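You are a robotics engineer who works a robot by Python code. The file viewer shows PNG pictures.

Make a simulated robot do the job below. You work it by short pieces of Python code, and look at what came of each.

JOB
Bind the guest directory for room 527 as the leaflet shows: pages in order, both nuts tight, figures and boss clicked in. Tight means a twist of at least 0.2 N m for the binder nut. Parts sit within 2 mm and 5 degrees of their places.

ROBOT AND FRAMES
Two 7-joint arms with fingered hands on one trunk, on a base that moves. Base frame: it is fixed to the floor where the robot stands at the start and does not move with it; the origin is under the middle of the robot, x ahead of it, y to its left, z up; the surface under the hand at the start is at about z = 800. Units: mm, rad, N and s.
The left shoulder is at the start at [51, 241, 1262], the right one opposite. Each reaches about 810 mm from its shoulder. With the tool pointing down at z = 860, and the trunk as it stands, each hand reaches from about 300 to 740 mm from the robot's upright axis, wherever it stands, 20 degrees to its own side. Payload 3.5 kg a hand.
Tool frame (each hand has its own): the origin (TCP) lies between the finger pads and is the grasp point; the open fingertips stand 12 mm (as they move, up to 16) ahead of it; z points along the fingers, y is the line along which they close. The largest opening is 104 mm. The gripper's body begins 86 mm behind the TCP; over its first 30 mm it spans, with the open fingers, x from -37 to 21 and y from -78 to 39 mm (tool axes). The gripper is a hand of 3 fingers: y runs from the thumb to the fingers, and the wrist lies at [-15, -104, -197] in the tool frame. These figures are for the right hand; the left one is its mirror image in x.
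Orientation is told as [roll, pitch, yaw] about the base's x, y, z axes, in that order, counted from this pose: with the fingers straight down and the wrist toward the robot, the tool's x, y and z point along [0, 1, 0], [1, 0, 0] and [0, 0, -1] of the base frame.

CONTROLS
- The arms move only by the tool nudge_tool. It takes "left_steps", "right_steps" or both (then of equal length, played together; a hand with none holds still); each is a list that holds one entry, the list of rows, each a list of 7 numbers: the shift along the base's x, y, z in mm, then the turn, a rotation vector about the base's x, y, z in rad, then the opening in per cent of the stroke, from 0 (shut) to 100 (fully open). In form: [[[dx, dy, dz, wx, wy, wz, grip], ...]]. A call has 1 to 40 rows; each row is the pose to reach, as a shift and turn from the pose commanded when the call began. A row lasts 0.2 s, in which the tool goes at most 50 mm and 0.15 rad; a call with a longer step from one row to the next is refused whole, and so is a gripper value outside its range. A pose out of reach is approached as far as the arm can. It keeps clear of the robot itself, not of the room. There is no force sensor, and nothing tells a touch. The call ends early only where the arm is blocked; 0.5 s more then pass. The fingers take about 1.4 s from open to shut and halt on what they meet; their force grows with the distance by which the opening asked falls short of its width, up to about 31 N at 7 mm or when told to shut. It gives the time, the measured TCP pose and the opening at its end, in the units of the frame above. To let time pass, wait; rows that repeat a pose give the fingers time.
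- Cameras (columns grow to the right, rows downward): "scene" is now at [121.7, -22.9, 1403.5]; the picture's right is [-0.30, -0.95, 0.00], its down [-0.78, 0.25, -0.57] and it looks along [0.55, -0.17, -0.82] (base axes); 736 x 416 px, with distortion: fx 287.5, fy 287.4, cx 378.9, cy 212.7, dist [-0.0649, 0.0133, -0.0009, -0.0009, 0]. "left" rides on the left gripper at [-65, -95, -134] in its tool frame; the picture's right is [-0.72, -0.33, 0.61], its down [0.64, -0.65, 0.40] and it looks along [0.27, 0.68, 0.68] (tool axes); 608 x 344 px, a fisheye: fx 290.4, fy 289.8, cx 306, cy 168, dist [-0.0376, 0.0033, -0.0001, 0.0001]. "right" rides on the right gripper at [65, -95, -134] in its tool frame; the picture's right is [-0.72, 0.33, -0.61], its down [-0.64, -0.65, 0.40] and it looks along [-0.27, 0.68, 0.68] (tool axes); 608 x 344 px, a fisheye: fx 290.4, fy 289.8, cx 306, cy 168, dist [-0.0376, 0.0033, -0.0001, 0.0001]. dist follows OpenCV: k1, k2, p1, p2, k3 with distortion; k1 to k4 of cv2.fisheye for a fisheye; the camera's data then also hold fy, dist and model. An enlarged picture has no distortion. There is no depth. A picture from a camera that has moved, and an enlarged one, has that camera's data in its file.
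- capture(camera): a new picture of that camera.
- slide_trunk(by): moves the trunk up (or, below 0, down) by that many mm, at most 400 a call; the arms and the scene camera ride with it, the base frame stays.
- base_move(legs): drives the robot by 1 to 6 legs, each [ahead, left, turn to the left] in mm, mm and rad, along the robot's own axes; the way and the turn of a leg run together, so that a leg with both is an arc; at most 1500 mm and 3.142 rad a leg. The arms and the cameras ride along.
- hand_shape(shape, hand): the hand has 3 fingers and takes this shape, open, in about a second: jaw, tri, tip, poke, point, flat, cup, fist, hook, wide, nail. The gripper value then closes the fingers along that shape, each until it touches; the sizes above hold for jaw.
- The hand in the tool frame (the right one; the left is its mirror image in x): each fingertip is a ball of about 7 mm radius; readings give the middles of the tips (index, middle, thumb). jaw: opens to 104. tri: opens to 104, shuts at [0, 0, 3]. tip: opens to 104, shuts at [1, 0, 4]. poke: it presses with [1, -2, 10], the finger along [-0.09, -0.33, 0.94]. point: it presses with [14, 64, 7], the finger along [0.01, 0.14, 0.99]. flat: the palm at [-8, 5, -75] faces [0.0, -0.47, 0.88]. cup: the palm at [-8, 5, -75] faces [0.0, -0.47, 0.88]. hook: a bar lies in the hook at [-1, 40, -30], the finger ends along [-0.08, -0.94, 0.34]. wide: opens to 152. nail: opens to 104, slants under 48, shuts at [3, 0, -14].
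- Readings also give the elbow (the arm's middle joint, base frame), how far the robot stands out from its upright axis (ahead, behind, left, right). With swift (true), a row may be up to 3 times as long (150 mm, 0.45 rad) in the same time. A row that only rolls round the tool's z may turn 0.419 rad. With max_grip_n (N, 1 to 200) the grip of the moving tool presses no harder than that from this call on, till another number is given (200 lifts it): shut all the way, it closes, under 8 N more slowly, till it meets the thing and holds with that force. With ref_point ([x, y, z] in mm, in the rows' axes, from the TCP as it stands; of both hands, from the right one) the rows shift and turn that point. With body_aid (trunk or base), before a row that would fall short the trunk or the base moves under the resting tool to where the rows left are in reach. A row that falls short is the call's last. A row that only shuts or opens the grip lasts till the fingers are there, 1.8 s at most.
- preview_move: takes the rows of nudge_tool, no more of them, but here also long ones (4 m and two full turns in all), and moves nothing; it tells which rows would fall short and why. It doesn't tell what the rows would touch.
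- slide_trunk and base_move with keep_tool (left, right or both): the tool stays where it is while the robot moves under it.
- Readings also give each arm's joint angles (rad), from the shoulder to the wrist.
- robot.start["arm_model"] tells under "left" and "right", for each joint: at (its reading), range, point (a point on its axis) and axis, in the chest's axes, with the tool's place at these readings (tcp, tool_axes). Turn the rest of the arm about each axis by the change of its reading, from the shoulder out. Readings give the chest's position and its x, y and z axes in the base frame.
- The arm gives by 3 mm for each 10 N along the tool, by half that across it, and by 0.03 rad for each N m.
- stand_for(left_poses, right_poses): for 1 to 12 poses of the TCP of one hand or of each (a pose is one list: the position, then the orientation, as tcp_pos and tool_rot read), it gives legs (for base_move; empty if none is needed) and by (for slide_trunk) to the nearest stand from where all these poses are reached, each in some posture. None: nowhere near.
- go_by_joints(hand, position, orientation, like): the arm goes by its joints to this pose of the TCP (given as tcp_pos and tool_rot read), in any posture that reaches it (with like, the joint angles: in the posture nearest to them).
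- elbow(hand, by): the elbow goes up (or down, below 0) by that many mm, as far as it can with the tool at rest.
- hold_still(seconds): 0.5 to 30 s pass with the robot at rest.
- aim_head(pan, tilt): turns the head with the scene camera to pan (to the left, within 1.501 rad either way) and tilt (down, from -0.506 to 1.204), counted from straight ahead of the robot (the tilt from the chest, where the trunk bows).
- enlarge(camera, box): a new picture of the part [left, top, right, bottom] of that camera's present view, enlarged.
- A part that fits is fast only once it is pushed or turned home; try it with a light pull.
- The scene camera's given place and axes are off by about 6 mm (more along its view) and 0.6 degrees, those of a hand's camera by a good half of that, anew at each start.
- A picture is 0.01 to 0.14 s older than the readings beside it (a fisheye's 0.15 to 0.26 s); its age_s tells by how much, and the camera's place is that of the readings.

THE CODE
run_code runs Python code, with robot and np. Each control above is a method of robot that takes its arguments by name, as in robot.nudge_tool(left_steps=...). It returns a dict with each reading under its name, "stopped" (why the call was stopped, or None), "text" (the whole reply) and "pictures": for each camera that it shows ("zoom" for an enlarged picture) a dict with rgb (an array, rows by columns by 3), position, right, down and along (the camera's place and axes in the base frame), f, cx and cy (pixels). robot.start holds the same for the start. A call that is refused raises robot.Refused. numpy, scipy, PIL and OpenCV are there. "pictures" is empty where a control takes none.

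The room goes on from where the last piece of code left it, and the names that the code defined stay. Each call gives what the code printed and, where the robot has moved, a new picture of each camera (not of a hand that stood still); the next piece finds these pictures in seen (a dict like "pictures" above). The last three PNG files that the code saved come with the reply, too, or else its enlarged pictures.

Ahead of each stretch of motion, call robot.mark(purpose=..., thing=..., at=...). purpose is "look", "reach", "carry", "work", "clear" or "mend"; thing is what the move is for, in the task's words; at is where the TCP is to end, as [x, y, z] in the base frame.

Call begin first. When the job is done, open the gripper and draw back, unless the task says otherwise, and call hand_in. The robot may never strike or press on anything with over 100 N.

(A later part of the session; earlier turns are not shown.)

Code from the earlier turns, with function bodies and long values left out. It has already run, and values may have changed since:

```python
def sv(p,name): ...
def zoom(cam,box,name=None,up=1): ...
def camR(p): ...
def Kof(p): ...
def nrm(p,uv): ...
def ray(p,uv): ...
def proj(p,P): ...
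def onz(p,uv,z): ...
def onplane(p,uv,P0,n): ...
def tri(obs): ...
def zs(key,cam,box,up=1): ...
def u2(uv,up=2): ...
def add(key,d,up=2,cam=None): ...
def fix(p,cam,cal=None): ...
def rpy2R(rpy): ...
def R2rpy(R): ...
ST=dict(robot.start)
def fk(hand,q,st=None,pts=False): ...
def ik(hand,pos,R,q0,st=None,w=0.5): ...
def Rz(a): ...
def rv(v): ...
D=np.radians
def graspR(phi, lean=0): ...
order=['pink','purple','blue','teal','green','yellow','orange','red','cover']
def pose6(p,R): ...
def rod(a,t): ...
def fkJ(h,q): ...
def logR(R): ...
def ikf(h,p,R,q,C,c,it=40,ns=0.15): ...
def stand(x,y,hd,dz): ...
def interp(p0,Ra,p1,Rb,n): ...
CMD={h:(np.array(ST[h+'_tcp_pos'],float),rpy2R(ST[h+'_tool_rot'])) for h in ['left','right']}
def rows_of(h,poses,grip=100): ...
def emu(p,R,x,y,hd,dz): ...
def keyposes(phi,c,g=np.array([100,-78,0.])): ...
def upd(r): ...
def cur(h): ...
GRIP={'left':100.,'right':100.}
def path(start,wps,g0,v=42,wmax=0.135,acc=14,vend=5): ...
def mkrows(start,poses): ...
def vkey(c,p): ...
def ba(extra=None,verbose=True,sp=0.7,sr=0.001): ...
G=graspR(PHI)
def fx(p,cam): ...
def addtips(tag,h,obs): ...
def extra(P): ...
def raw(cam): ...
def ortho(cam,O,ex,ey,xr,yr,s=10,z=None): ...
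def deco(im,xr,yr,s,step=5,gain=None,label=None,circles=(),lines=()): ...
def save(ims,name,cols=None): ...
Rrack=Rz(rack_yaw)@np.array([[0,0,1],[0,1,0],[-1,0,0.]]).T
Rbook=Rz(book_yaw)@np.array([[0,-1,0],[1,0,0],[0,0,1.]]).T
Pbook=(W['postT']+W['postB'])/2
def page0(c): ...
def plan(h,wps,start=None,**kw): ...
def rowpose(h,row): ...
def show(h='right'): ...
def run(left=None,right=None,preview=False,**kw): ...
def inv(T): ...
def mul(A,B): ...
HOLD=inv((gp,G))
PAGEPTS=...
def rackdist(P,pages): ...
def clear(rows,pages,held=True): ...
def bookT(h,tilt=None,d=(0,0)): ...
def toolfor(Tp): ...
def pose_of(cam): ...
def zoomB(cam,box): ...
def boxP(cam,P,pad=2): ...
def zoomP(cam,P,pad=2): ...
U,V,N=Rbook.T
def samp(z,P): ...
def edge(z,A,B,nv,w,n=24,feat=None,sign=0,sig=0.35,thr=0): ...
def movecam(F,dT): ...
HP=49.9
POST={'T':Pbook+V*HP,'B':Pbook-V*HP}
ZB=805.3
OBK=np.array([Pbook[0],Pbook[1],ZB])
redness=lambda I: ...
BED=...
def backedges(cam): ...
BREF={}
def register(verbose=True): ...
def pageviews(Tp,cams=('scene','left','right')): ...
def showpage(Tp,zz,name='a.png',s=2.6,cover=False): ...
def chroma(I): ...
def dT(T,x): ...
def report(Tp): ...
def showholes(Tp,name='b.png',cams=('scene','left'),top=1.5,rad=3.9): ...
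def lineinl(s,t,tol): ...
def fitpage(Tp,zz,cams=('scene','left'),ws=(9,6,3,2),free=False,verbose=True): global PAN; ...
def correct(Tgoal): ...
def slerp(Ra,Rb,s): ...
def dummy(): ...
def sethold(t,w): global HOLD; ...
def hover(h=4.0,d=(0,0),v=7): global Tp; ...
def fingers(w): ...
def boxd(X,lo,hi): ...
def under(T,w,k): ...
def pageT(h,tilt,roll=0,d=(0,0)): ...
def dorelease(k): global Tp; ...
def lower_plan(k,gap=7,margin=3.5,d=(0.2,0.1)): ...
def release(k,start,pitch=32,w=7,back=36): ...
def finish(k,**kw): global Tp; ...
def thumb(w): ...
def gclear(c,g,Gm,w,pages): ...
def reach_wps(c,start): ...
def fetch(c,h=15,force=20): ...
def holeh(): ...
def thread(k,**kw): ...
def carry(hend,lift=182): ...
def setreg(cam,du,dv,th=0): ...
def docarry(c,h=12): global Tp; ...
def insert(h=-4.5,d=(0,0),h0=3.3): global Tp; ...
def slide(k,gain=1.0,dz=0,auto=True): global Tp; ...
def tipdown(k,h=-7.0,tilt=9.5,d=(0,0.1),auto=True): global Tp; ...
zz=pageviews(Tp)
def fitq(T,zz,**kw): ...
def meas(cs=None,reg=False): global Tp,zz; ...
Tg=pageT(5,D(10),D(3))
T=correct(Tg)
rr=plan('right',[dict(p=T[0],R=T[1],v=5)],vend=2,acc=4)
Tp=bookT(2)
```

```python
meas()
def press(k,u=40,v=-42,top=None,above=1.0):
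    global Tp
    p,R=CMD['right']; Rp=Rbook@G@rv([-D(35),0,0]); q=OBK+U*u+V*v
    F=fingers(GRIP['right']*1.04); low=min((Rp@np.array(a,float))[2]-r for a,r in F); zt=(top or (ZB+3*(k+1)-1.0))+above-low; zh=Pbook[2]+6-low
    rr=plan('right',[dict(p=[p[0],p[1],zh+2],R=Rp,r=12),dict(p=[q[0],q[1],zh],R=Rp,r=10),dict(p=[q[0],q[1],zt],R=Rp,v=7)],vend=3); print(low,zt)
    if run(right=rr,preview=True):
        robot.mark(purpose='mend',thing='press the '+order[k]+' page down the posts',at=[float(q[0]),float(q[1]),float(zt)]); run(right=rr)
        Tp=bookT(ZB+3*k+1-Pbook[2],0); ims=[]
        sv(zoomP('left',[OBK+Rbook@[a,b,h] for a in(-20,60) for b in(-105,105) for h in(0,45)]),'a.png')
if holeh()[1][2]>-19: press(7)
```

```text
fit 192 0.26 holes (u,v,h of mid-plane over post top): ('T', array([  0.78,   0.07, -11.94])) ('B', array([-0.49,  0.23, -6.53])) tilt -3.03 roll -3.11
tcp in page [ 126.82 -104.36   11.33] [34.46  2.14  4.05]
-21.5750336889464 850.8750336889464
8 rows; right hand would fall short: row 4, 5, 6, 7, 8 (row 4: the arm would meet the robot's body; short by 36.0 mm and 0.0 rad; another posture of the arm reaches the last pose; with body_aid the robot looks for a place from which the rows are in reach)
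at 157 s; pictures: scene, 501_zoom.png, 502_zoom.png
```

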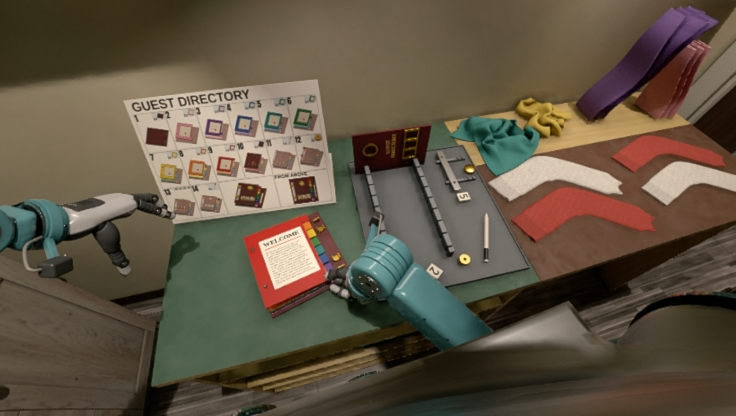

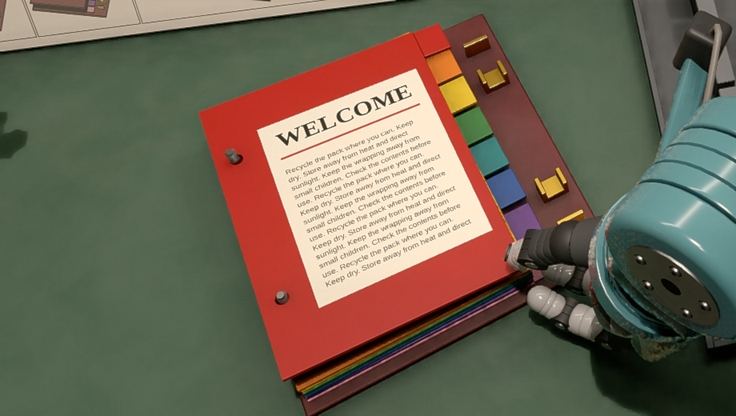

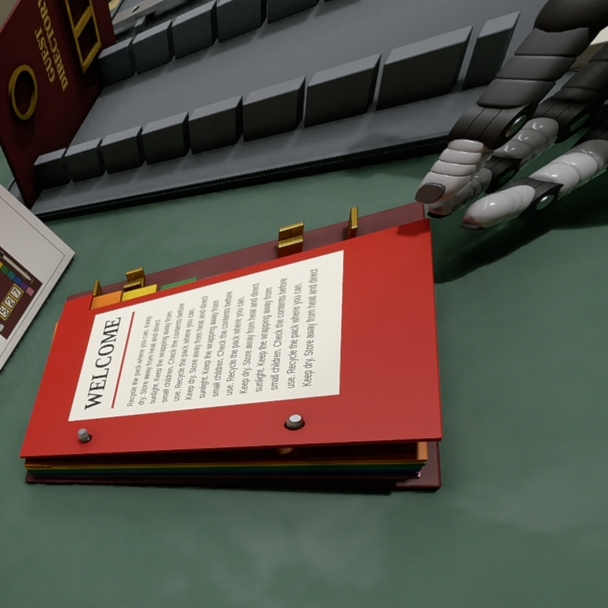

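```python
def press(k,u=50,v=-48,top=None,above=1.0,phi=25,pitch=35):
    global Tp
    p,R=CMD['right']; Rp=Rbook@graspR(D(phi))@rv([-D(pitch),0,0]); q=OBK+U*u+V*v
    F=fingers(GRIP['right']*1.04); low=min((Rp@np.array(a,float))[2]-r for a,r in F); zt=(top or (ZB+3*(k+1)-1.0))+above-low; zh=Pbook[2]+8-low
    rr=plan('right',[dict(p=[p[0],p[1],zh+2],R=slerp(R,Rp,0.2),r=12),dict(p=[q[0],q[1],zh],R=Rp,r=10),dict(p=[q[0],q[1],zt],R=Rp,v=7)],vend=3); print(low,zt)
    if run(right=rr,preview=True):
        robot.mark(purpose='mend',thing='press the '+order[k]+' page down the posts',at=[float(q[0]),float(q[1]),float(zt)]); run(right=rr)
        Tp=bookT(ZB+3*k+1-Pbook[2],0)
        sv(zoomP('left',[OBK+Rbook@[a,b,h] for a in(-20,60) for b in(-105,105) for h in(0,45)]),'a.png')
press(7)
```

```text
-21.5750336889464 850.8750336889464
9 rows; every row is in reach
right t 159.3 tcp [438.   28.1 855.8] err [ 0.01 -1.58  4.92] mrad [-7.  2.  1.] w 11.5 q [ 0.45 -0.03 -0.79  1.64  0.4  -1.64  2.68] elb [274.9, -303.3, 987.7] chestz 1264.4 stop None
at 159 s; pictures: scene, right, a.png
```

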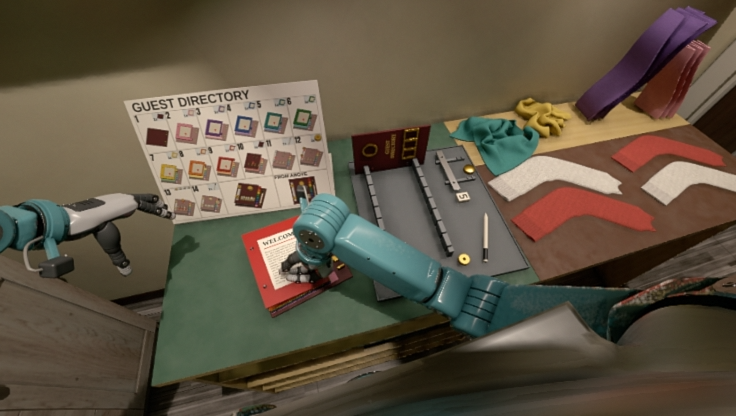

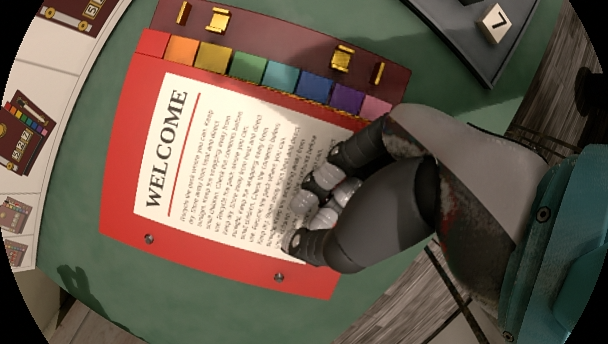

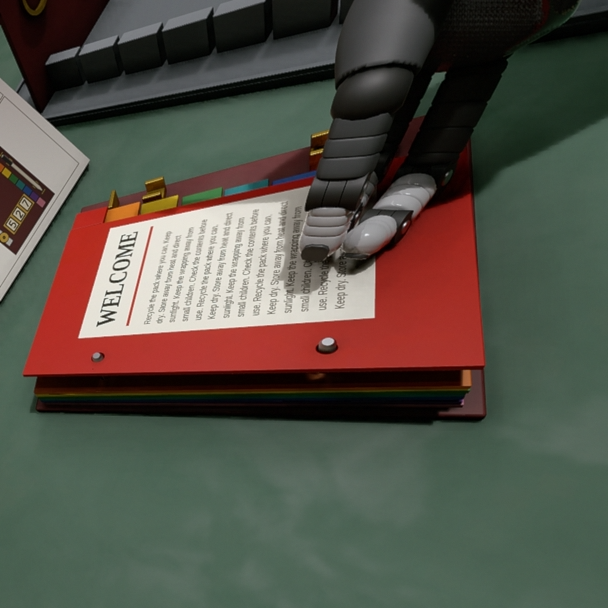

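```python
Tp=pageT(-7,D(-7)); zz=pageviews(Tp); Tp=fitpage(Tp,zz,cams=('left',)); report(Tp); showholes(Tp,'a.png',cams=('scene','left','right'))
sv(zoomP('left',[POST['B']+Rbook@[a,b,h] for a in(-22,12) for b in(-14,14) for h in(-22,3)]),'b.png')
sv(zoomP('left',[POST['T']+Rbook@[a,b,h] for a in(-22,12) for b in(-14,14) for h in(-22,3)]),'c.png')
```

```text
fit 81 rms 0.05 [[0.02, -0.01, -0.0, -0.01]]
holes (u,v,h of mid-plane over post top): ('T', array([-0.23,  1.49, -4.91])) ('B', array([-1.38,  1.51, -6.2 ])) tilt -6.57 roll 0.74
at 159 s; pictures: b.png, c.png
```

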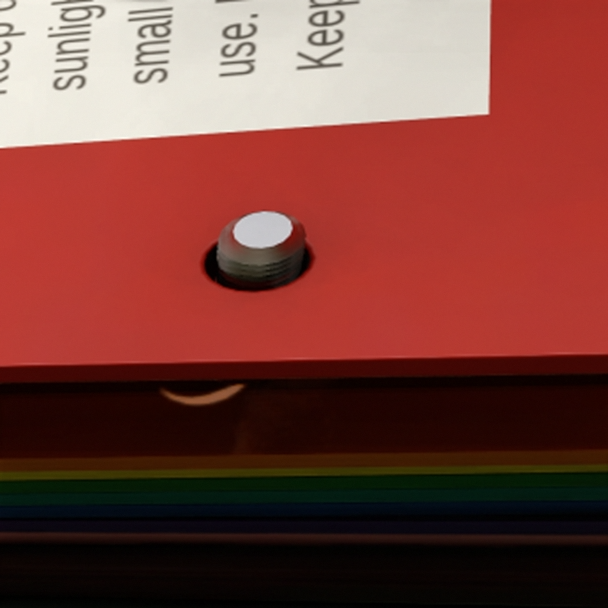

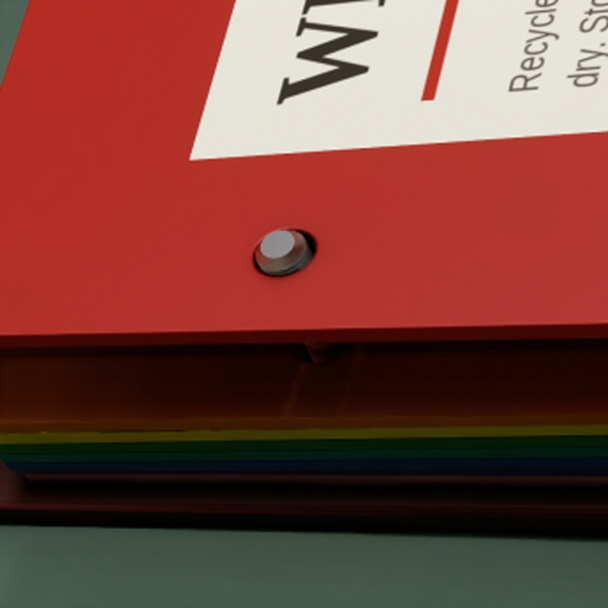

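```python
p,R=CMD['right']; g=GRIP['right']
L=[(p+[0,0,2.5]+U*0.3,R,g),(p+[0,0,2.8]+U*1.2,R,g),(p+[0,0,2.5]+U*2.2-V*0.3,R,g),(p+[0,0,1.5]+U*2.6-V*0.4,R,g)]
run(right=mkrows(CMD['right'],L))
zz=pageviews(Tp); Tp=fitpage(Tp,zz,cams=('left',)); report(Tp)
sv(zoomP('left',[OBK+Rbook@[a,b,h] for a in(-20,60) for b in(-105,105) for h in(0,45)]),'a.png')
```

```text
right t 160.6 tcp [437.6  28.9 860.1] err [-1.03  1.77  7.72] mrad [2. 2. 1.] w 11.8 q [ 0.45 -0.03 -0.78  1.65  0.4  -1.64  2.68] elb [277.5, -302.3, 990.7] chestz 1264.7 stop None
fit 81 rms 0.06 [[0.04, -0.0, 0.0, 0.0]]
holes (u,v,h of mid-plane over post top): ('T', array([ 0.66,  1.41, -4.88])) ('B', array([-0.42,  1.43, -6.2 ])) tilt -6.61 roll 0.76
at 161 s; pictures: scene, right, a.png
```

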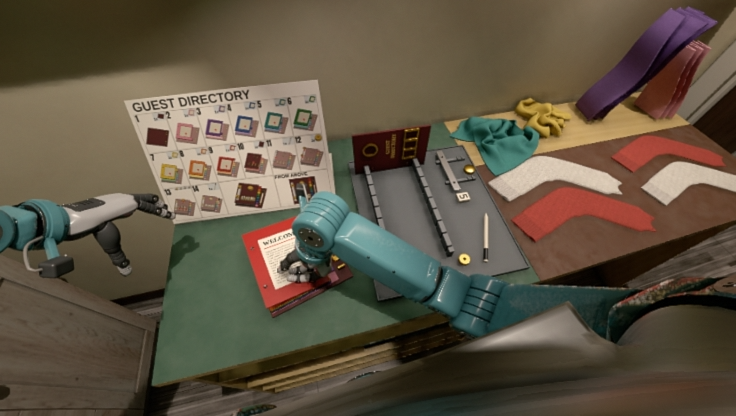

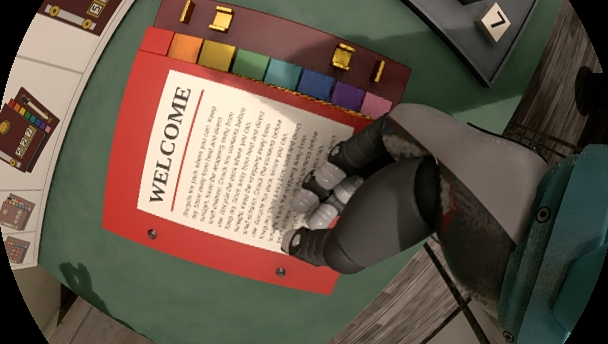

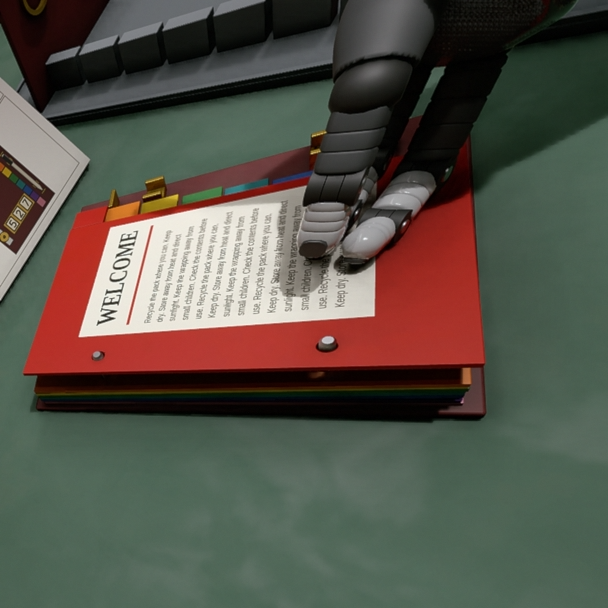

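```python
for cam in ['scene','left']:
    E=backedges(cam)
    for X,(a,b,n),c in zip(E,BED,BREF[cam]):
        i=0 if n[0] else 1
        if len(X)>3: d=X[:,i]-np.polyval(c,X[:,1-i]); print(cam,n,len(X),np.percentile(d,[25,50,75]))
ims=[]
for cam in ['scene','left','right']:
    for k in 'TB': ims.append(deco(ortho(cam,POST[k],U,V,(-10,8),(-10,8),24),(-10,8),(-10,8),24,2,label=cam+' '+k,circles=[(0,0,2)]))
save(ims,'a.png',2)
print(ST['right_fingertips'])
```

```text
scene (-1, 0) 25 [-2.89 -2.78 -2.64]
scene (0, -1) 30 [0.59 0.62 0.65]
left (-1, 0) 30 [0.09 0.21 0.32]
left (0, -1) 30 [0.85 1.09 1.15]
left (1, 0) 30 [-0.37 -0.27 -0.24]
[[6.3, 13.1, 3.7], [-11.2, 10.0, 3.5], [-1.1, -13.9, 2.9]]
at 161 s; pictures: a.png
```

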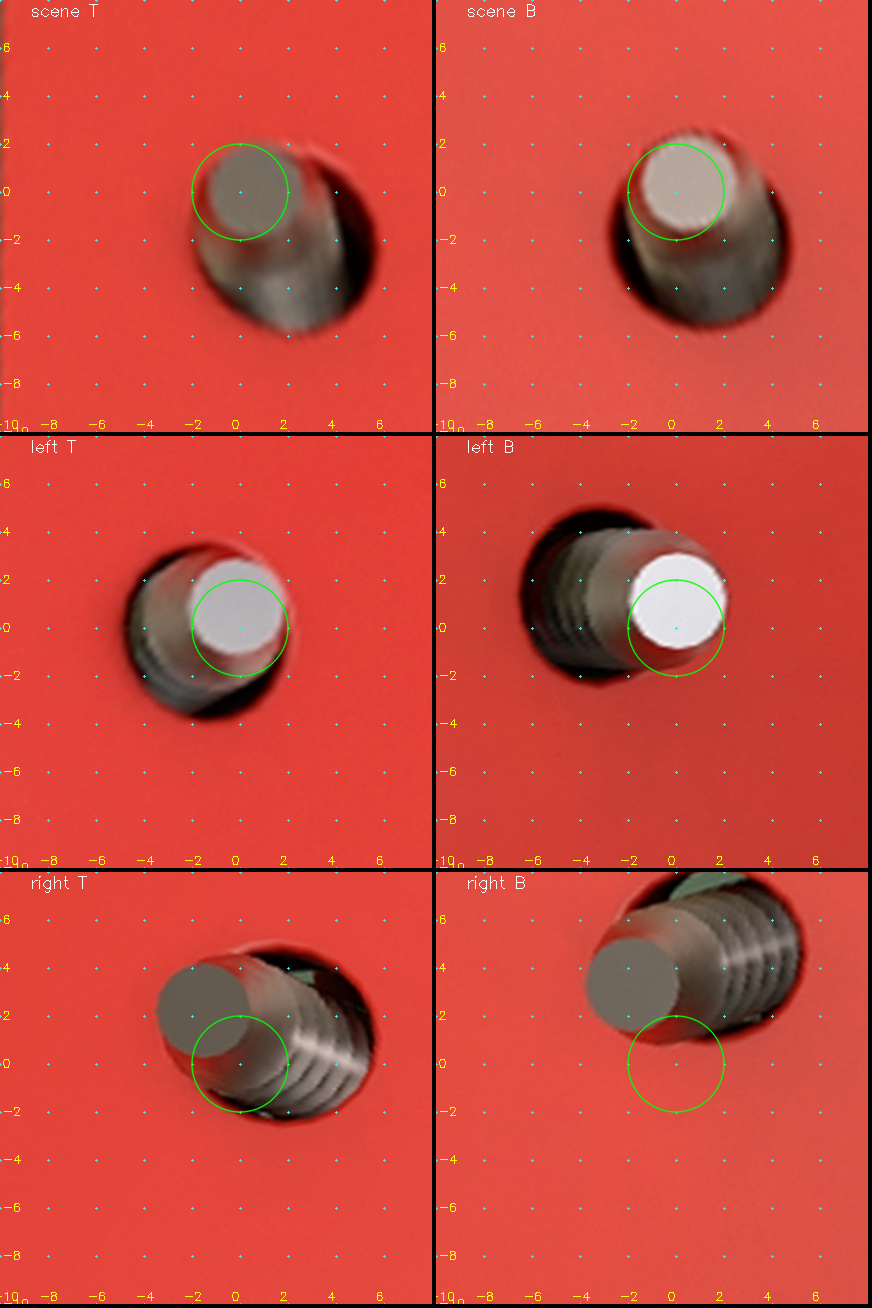

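```python
p,R=CMD['right']; dd=0.88*U+0.48*V
L=[(p+[0,0,4],R,g),(p+[0,0,7.3]+dd*0.5,R,g),(p+[0,0,7.5]+dd*1.8,R,g),(p+[0,0,7.5]+dd*3.2,R,g),(p+[0,0,7.5]+dd*4.2,R,g)]
run(right=mkrows(CMD['right'],L)); print(ST['right_fingertips'])
sv(zoomP('left',[OBK+Rbook@[a,b,h] for a in(-20,60) for b in(-105,105) for h in(0,45)]),'a.png')
def showposts(name='b.png',cams=('scene','left')):
    save([deco(ortho(cam,POST[k],U,V,(-10,8),(-10,8),20),(-10,8),(-10,8),20,2,label=cam+' '+k,circles=[(0,0,2)]) for cam in cams for k in 'TB'],name)
showposts()
```

```text
right t 162.1 tcp [440.4  26.3 859.7] err [-1.52  1.79 -0.18] mrad [-1.  3. -2.] w 13.3 q [ 0.46 -0.01 -0.79  1.66  0.42 -1.64  2.69] elb [280.6, -304.6, 990.9] chestz 1264.2 stop None
[[6.3, 13.1, 3.7], [-11.2, 18.7, 6.0], [-1.1, -13.9, 2.9]]
at 162 s; pictures: scene, right, a.png, b.png
```

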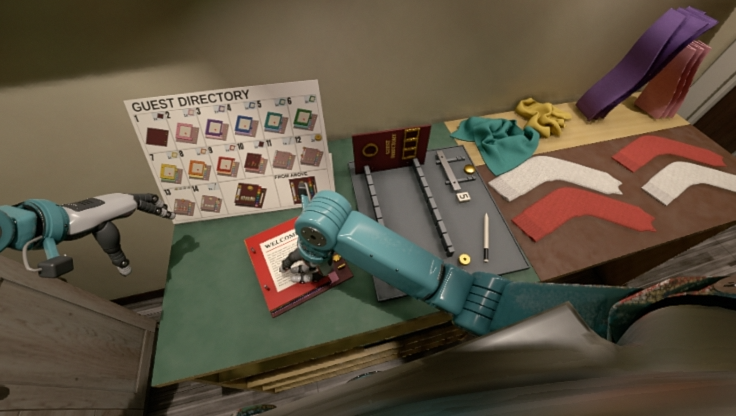

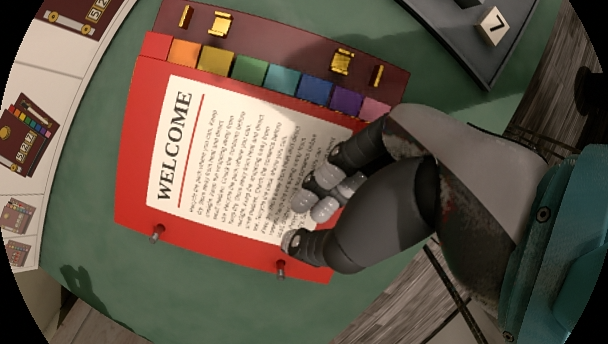

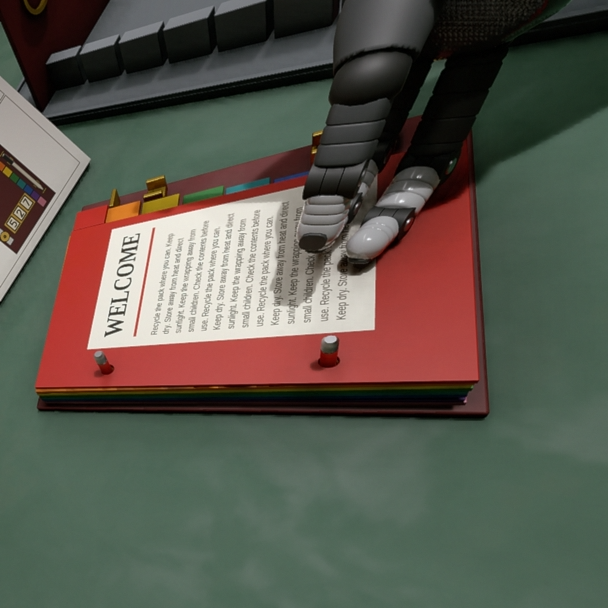

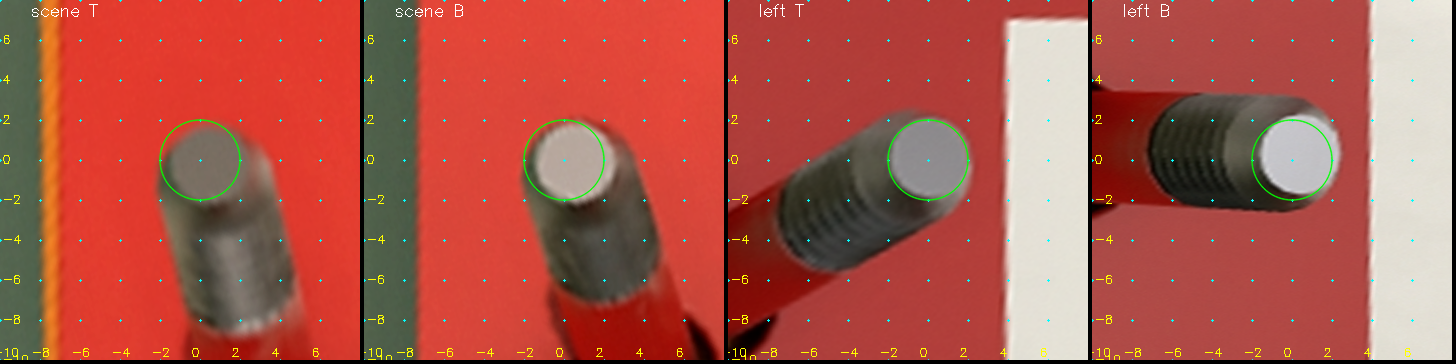

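```python
Tp=bookT(-21,0); zz=pageviews(Tp); T1=fitpage(Tp,zz,cams=('left',)); report(T1)
oc=page0('cover')+Rrack[:,2]*2
def zoomR(cam,P):
    F=fx(raw(cam),cam); uv=proj(F,P); H,Wd=F['rgb'].shape[:2]; lo=np.clip(np.floor(uv.min(0)-2),0,[Wd-12,H-12]); hi=np.clip(np.maximum(np.ceil(uv.max(0)+2),lo+12),0,[Wd,H]); return fx(zoom(cam,[*lo,*hi]),cam)
z=zoomR('scene',[oc+Rrack@[a,b,0] for a in(-20,140) for b in(-110,110)]); sv(z,'b.png')
save([deco(ortho('scene',oc,Rrack[:,0],Rrack[:,1],(-25,140),(-115,115),4.5,z),(-25,140),(-115,115),4.5,10,gain=3)],'a.png')
```

```text
fit 80 rms 0.04 [[0.02, 0.01, 0.0, 0.01]]
holes (u,v,h of mid-plane over post top): ('T', array([  0.89,   0.25, -21.85])) ('B', array([  0.76,   0.25, -21.84])) tilt 0.55 roll -0.0
at 162 s; pictures: b.png, a.png
```

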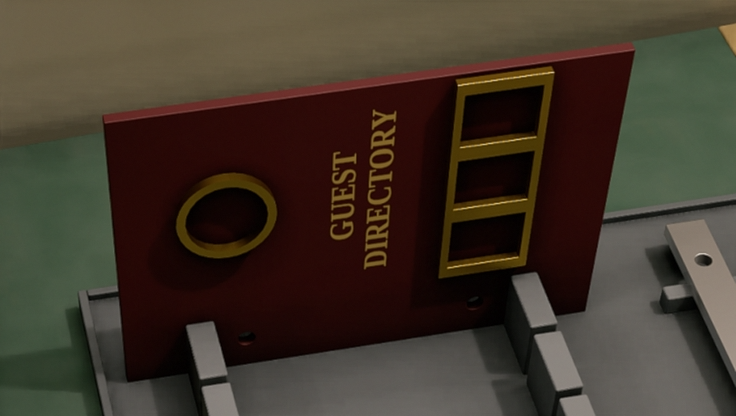

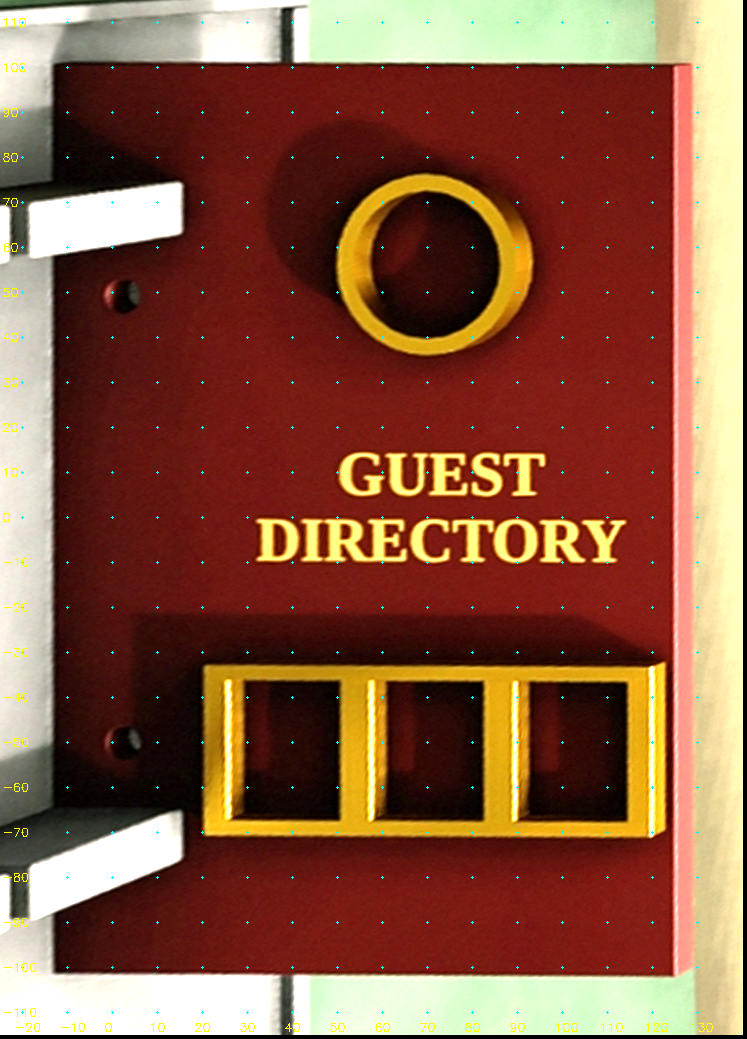

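```python
cov0=page0('cover')+Rrack@[2.1,-0.5,0]
TX=((26,116),(-14,19)); TS=5
TXT=ortho('scene',cov0+Rrack[:,2]*2,Rrack[:,0]/1.004,Rrack[:,1]/1.004,*TX,TS,z)[...,1].astype(np.float32)
_page0=page0
def page0(c): return cov0 if c=='cover' else _page0(c)
def under(T,w,k):
    F=fingers(w); P=np.array([T[0]+T[1]@np.array(a,float) for a,_ in F]); r=np.array([b for _,b in F]); X=(P-OBK)@Rbook
    d=[X[:,2]+4,boxd(X,[-15,-101,-10],[172,101,0]),boxd(X,[150,-75,-10],[168,75,14]),boxd(X,[-12,-94,-10],[123,94,2.95*k])]
    d+=[boxd(X,[100,-94+23.5*i,-10],[141,-70.5+23.5*i,3*i+3]) for i in range(k)]
    return (np.min(d,axis=0)-r).min()
for phi,gv in [(25,-8),(32,-8),(40,-8)]:
    Gc=graspR(D(phi)); g=np.array([109,gv,0.]); pg=cov0+Rrack@g; Rg=Rrack@Gc; Hc=inv((g,Gc))
    Tb=mul(bookT(-4.5,D(8)),inv(Hc)); Rr=Rbook@Gc@rv([-D(32),0,0])
    KP=[(CMD['right'][0]+[20,-40,100],CMD['right'][1]),(pg-Rg[:,2]*70+[0,0,20],Rg),(pg,Rg),(pg+[0,0,90],Rg),(np.array([540,-90,1000.]),Tb[1]),Tb,(Tb[0]-[0,0,8],Rr)]
    print(phi,under(Tb,0,8),robot.preview_move(right_steps=[rows_of('right',KP)])['text'].split('\n')[0][:250])
dummy()
```

```text
25 2.318801034887386 every row is in reach
32 1.9906727760714134 every row is in reach
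40 -0.2715422995739125 every row is in reach
at 162 s; pictures: scene, a.png
```

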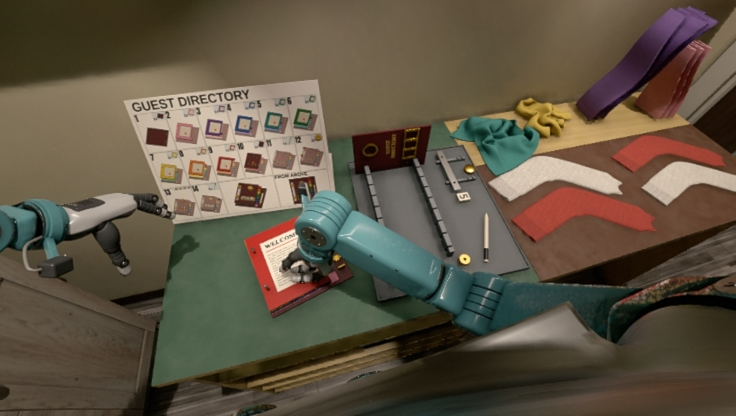

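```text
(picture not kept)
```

```python
G52=G; G=graspR(D(25)); gp=np.array([108.5,-8,0.]); HOLD0=inv((gp,G)); sethold([105.5,-6.5,0],[-2,0,-1])
pg=cov0+Rrack@gp; Rg=Rrack@G; p,R=CMD['right']; ax=Rg[:,2]
rr=plan('right',[dict(p=p+[8,-12,70],R=R,r=35,g=20),dict(p=pg-ax*80+[-20,0,10],R=Rg,r=45,g=24),dict(p=pg-ax*30,R=Rg,r=14,g=22,v=28),dict(p=pg,R=Rg,v=14,g=14)]); rr.append(rr[-1][:6]+[0])
print(clear(rr,['cover'],False)[1])
if run(right=rr,preview=True):
    robot.mark(purpose='reach',thing='front cover',at=list(map(float,pg))); run(right=rr,max_grip_n=20); print(ST['right_fingertips']); zs('a','right',[200,110,400,310],1.3)
```

```text
[232. 234. 240. 238. 210. 184. 162. 142. 122. 105.  90.  78.  67.  57.  54.  46.  22.   9.   5.   4.   4.]
21 rows; every row is in reach
right t 167.3 tcp [ 747.9 -238.3  930. ] err [-0.34  0.36 -0.69] mrad [-2.  3. -1.] w 10.2 q [ 0.98  0.6  -0.85  1.14  1.03 -0.83  0.56] elb [401.4, -463.6, 1116.8] chestz 1264.4 stop None
[[5.6, 15.5, 3.6], [-10.6, 6.4, 4.0], [0.5, -14.6, 3.0]]
a (608, 608, 3) 760.9 324.1 167.6 [ 0.68  0.1  -0.73]
at 167 s; pictures: scene, right, a.png
```

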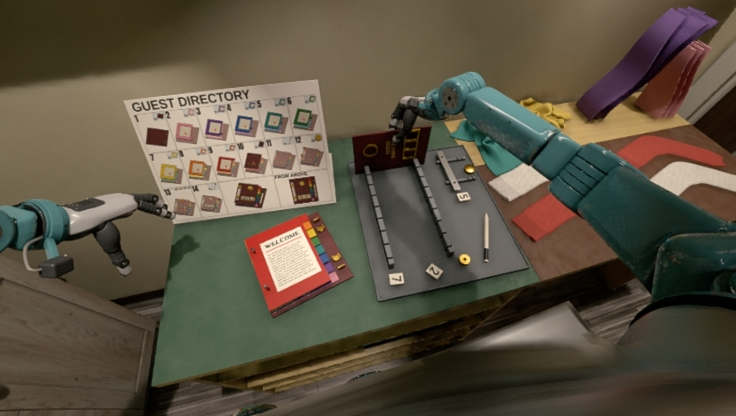

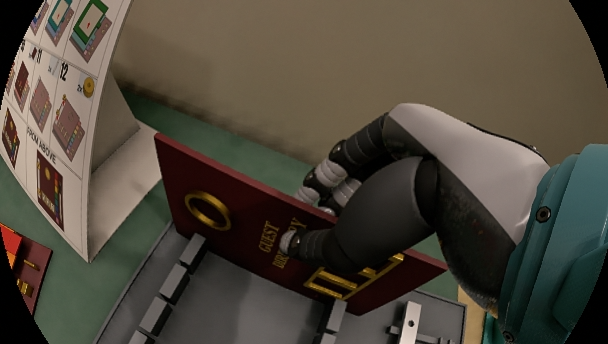

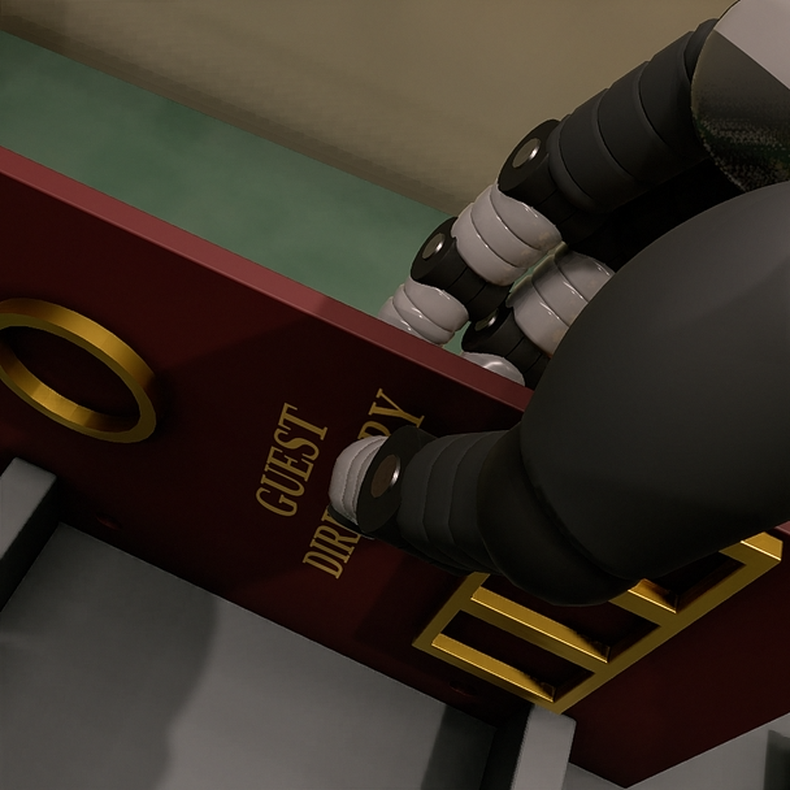

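```python
run(right=[[0,0,0,0,0,0,0]]*3); print(ST['right_fingertips']); zs('a','right',[200,110,400,310],1.3); zs('b','scene',[375,85,455,165],1.5)
```

```text
right t 168.2 tcp [ 748.  -237.9  928.4] err [-0.24  0.76 -2.29] mrad [-1.  1.  1.] w 6.1 q [ 0.98  0.6  -0.85  1.14  1.03 -0.83  0.56] elb [401.4, -463.6, 1116.8] chestz 1264.4 stop None
[[6.6, 8.8, 1.6], [-10.9, 8.4, 3.9], [0.1, -5.9, 1.0]]
a (608, 608, 3) 760.9 324.1 167.6 [ 0.68  0.1  -0.73]
b (416, 736, 3) 1457.6 181.7 657.9 [ 0.57 -0.06 -0.82]
at 168 s; pictures: scene, a.png, b.png
```

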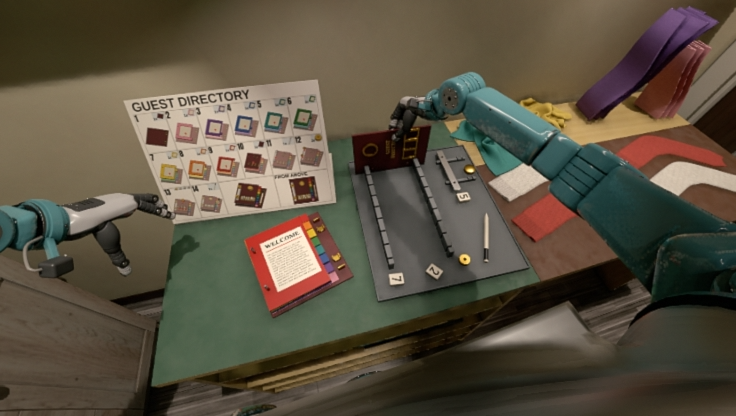

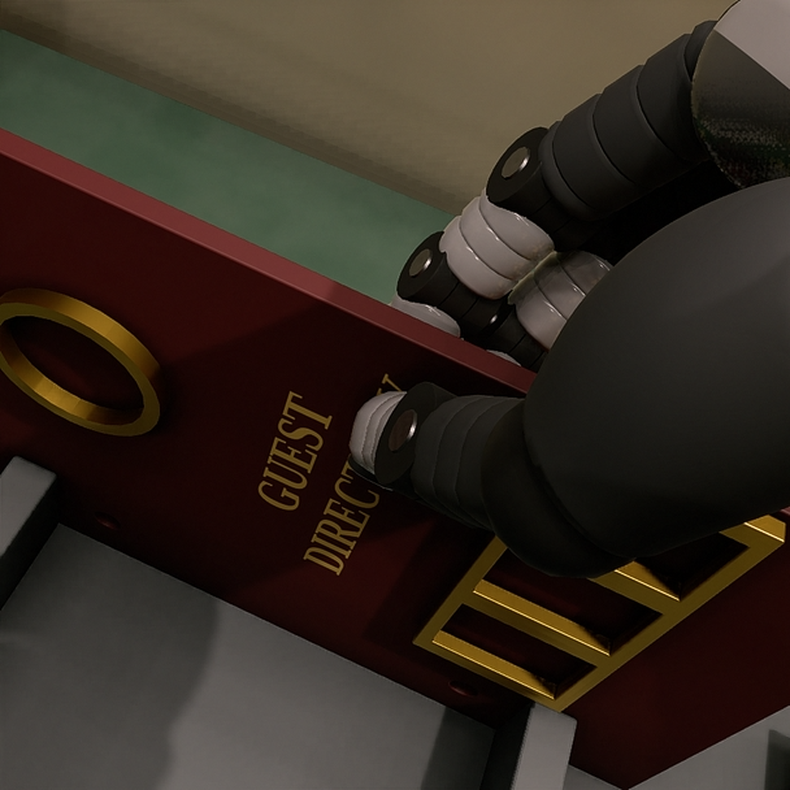

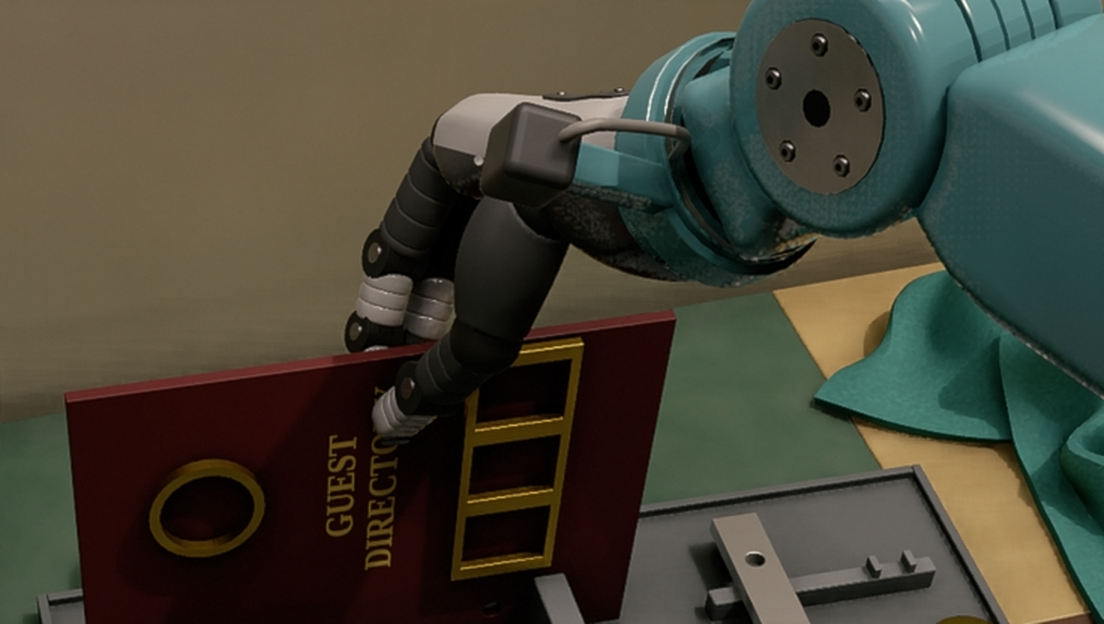

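```python
robot.mark(purpose='carry',thing='front cover',at=list(map(float,toolfor(bookT(-6))[0])))
p,R=CMD['right']; run(right=plan('right',[dict(p=p+[0,0,26],R=R,v=12,r=5),dict(p=p+[0,0,55],R=R)])); print(ST['right_fingertips'])
zs('a','scene',[340,85,485,205],1.5)
```

```text
right t 169.8 tcp [ 749.4 -238.8  986.8] err [ 1.16 -0.14  1.11] mrad [-2.  3. -1.] w 5.8 q [ 1.04  0.65 -0.82  1.25  1.03 -0.95  0.62] elb [404.9, -473.5, 1134.5] chestz 1264.4 stop None
[[6.6, 8.8, 1.6], [-10.9, 7.4, 3.0], [1.5, -7.5, -0.1]]
a (416, 736, 3) 975.3 250.7 442.0 [ 0.57 -0.06 -0.82]
at 170 s; pictures: scene, right, a.png
```

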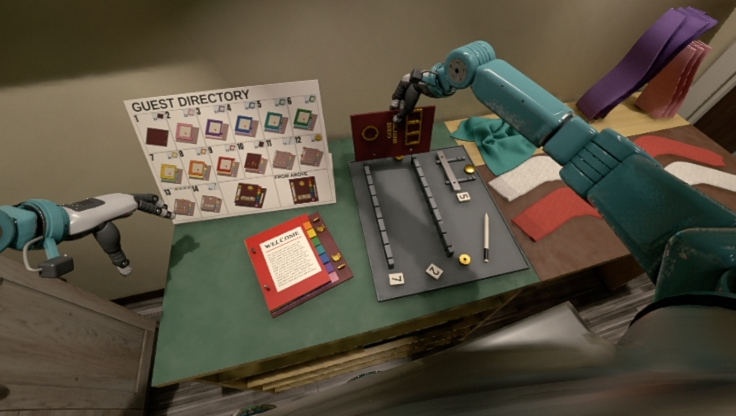

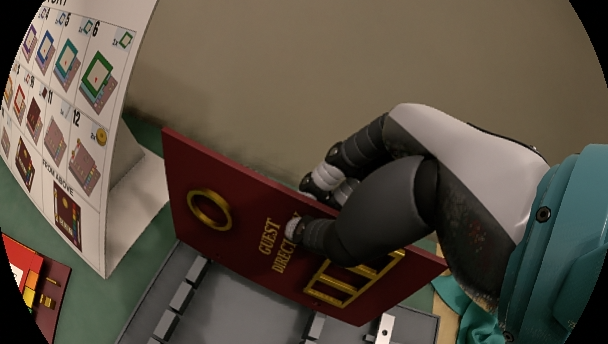

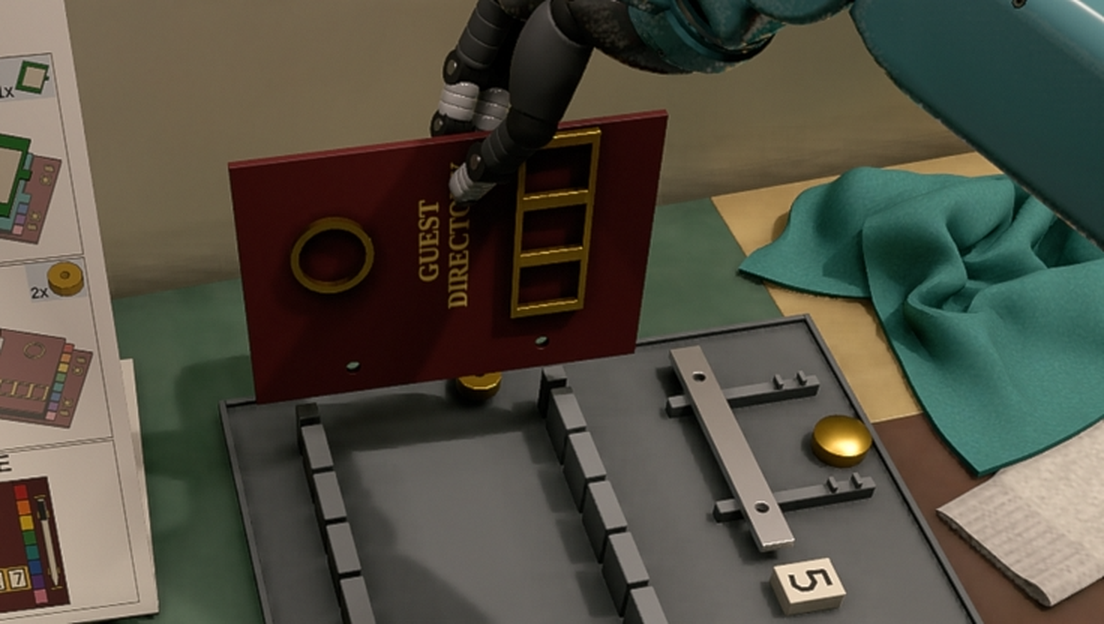

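```python
TILT=D(8.5)
p,R=CMD['right']; pe,Re=toolfor(bookT(16))
rr=plan('right',[dict(p=[660,-235,1010],R=slerp(R,Re,0.2),r=60),dict(p=[545,-140,1000],R=slerp(R,Re,0.75),r=80),dict(p=pe+[0,0,65],R=Re,r=35),dict(p=pe+[0,0,8],R=Re,v=22,r=4),dict(p=pe,R=Re,v=5)],vend=2,wmax=0.125)
cl=clear(rr,[]); print(cl[2]); zs_=[]
for row in rr:
    T=mul(rowpose('right',row),HOLD); zs_.append((T[0]+PAGEPTS@T[1].T)[:,2].min())
print(np.round(zs_))
if run(right=rr,preview=True) and cl[2].min()>25:
    run(right=rr); print(ST['right_fingertips']); Tp=bookT(16); zz=pageviews(Tp)
    xr,yr=(-30,140),(-115,115); O=Tp[0]+Tp[1][:,2]*2
    save([deco(ortho(c,O,Tp[1][:,0],Tp[1][:,1],xr,yr,3,z),xr,yr,3,20,gain=2,label=c,circles=[(0,HP,3.8),(0,-HP,3.8)]) for c,z in zz.items()],'a.png')
```

```text
[244. 242. 239. 225. 190. 134.  83.  87.  99. 109. 115. 118. 118. 114. 111. 107. 100.  89.  79.  74.  72.]
[869. 870. 873. 877. 880. 882. 884. 887. 892. 899. 907. 916. 922. 926. 927. 927. 920. 898. 878. 867. 863.]
21 rows; every row is in reach
right t 174.4 tcp [495.8  -4.3 878.7] err [-1.53 -0.01 -1.47] mrad [ 1. -3. -0.] w 4.8 q [ 0.47  0.35 -0.81  1.64  0.98 -0.96  2.43] elb [299.5, -413.9, 999.6] chestz 1263.8 stop None
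[[4.7, 6.3, 1.3], [-9.8, 6.7, 3.5], [0.2, -8.3, 1.6]]
at 174 s; pictures: scene, right, a.png
```

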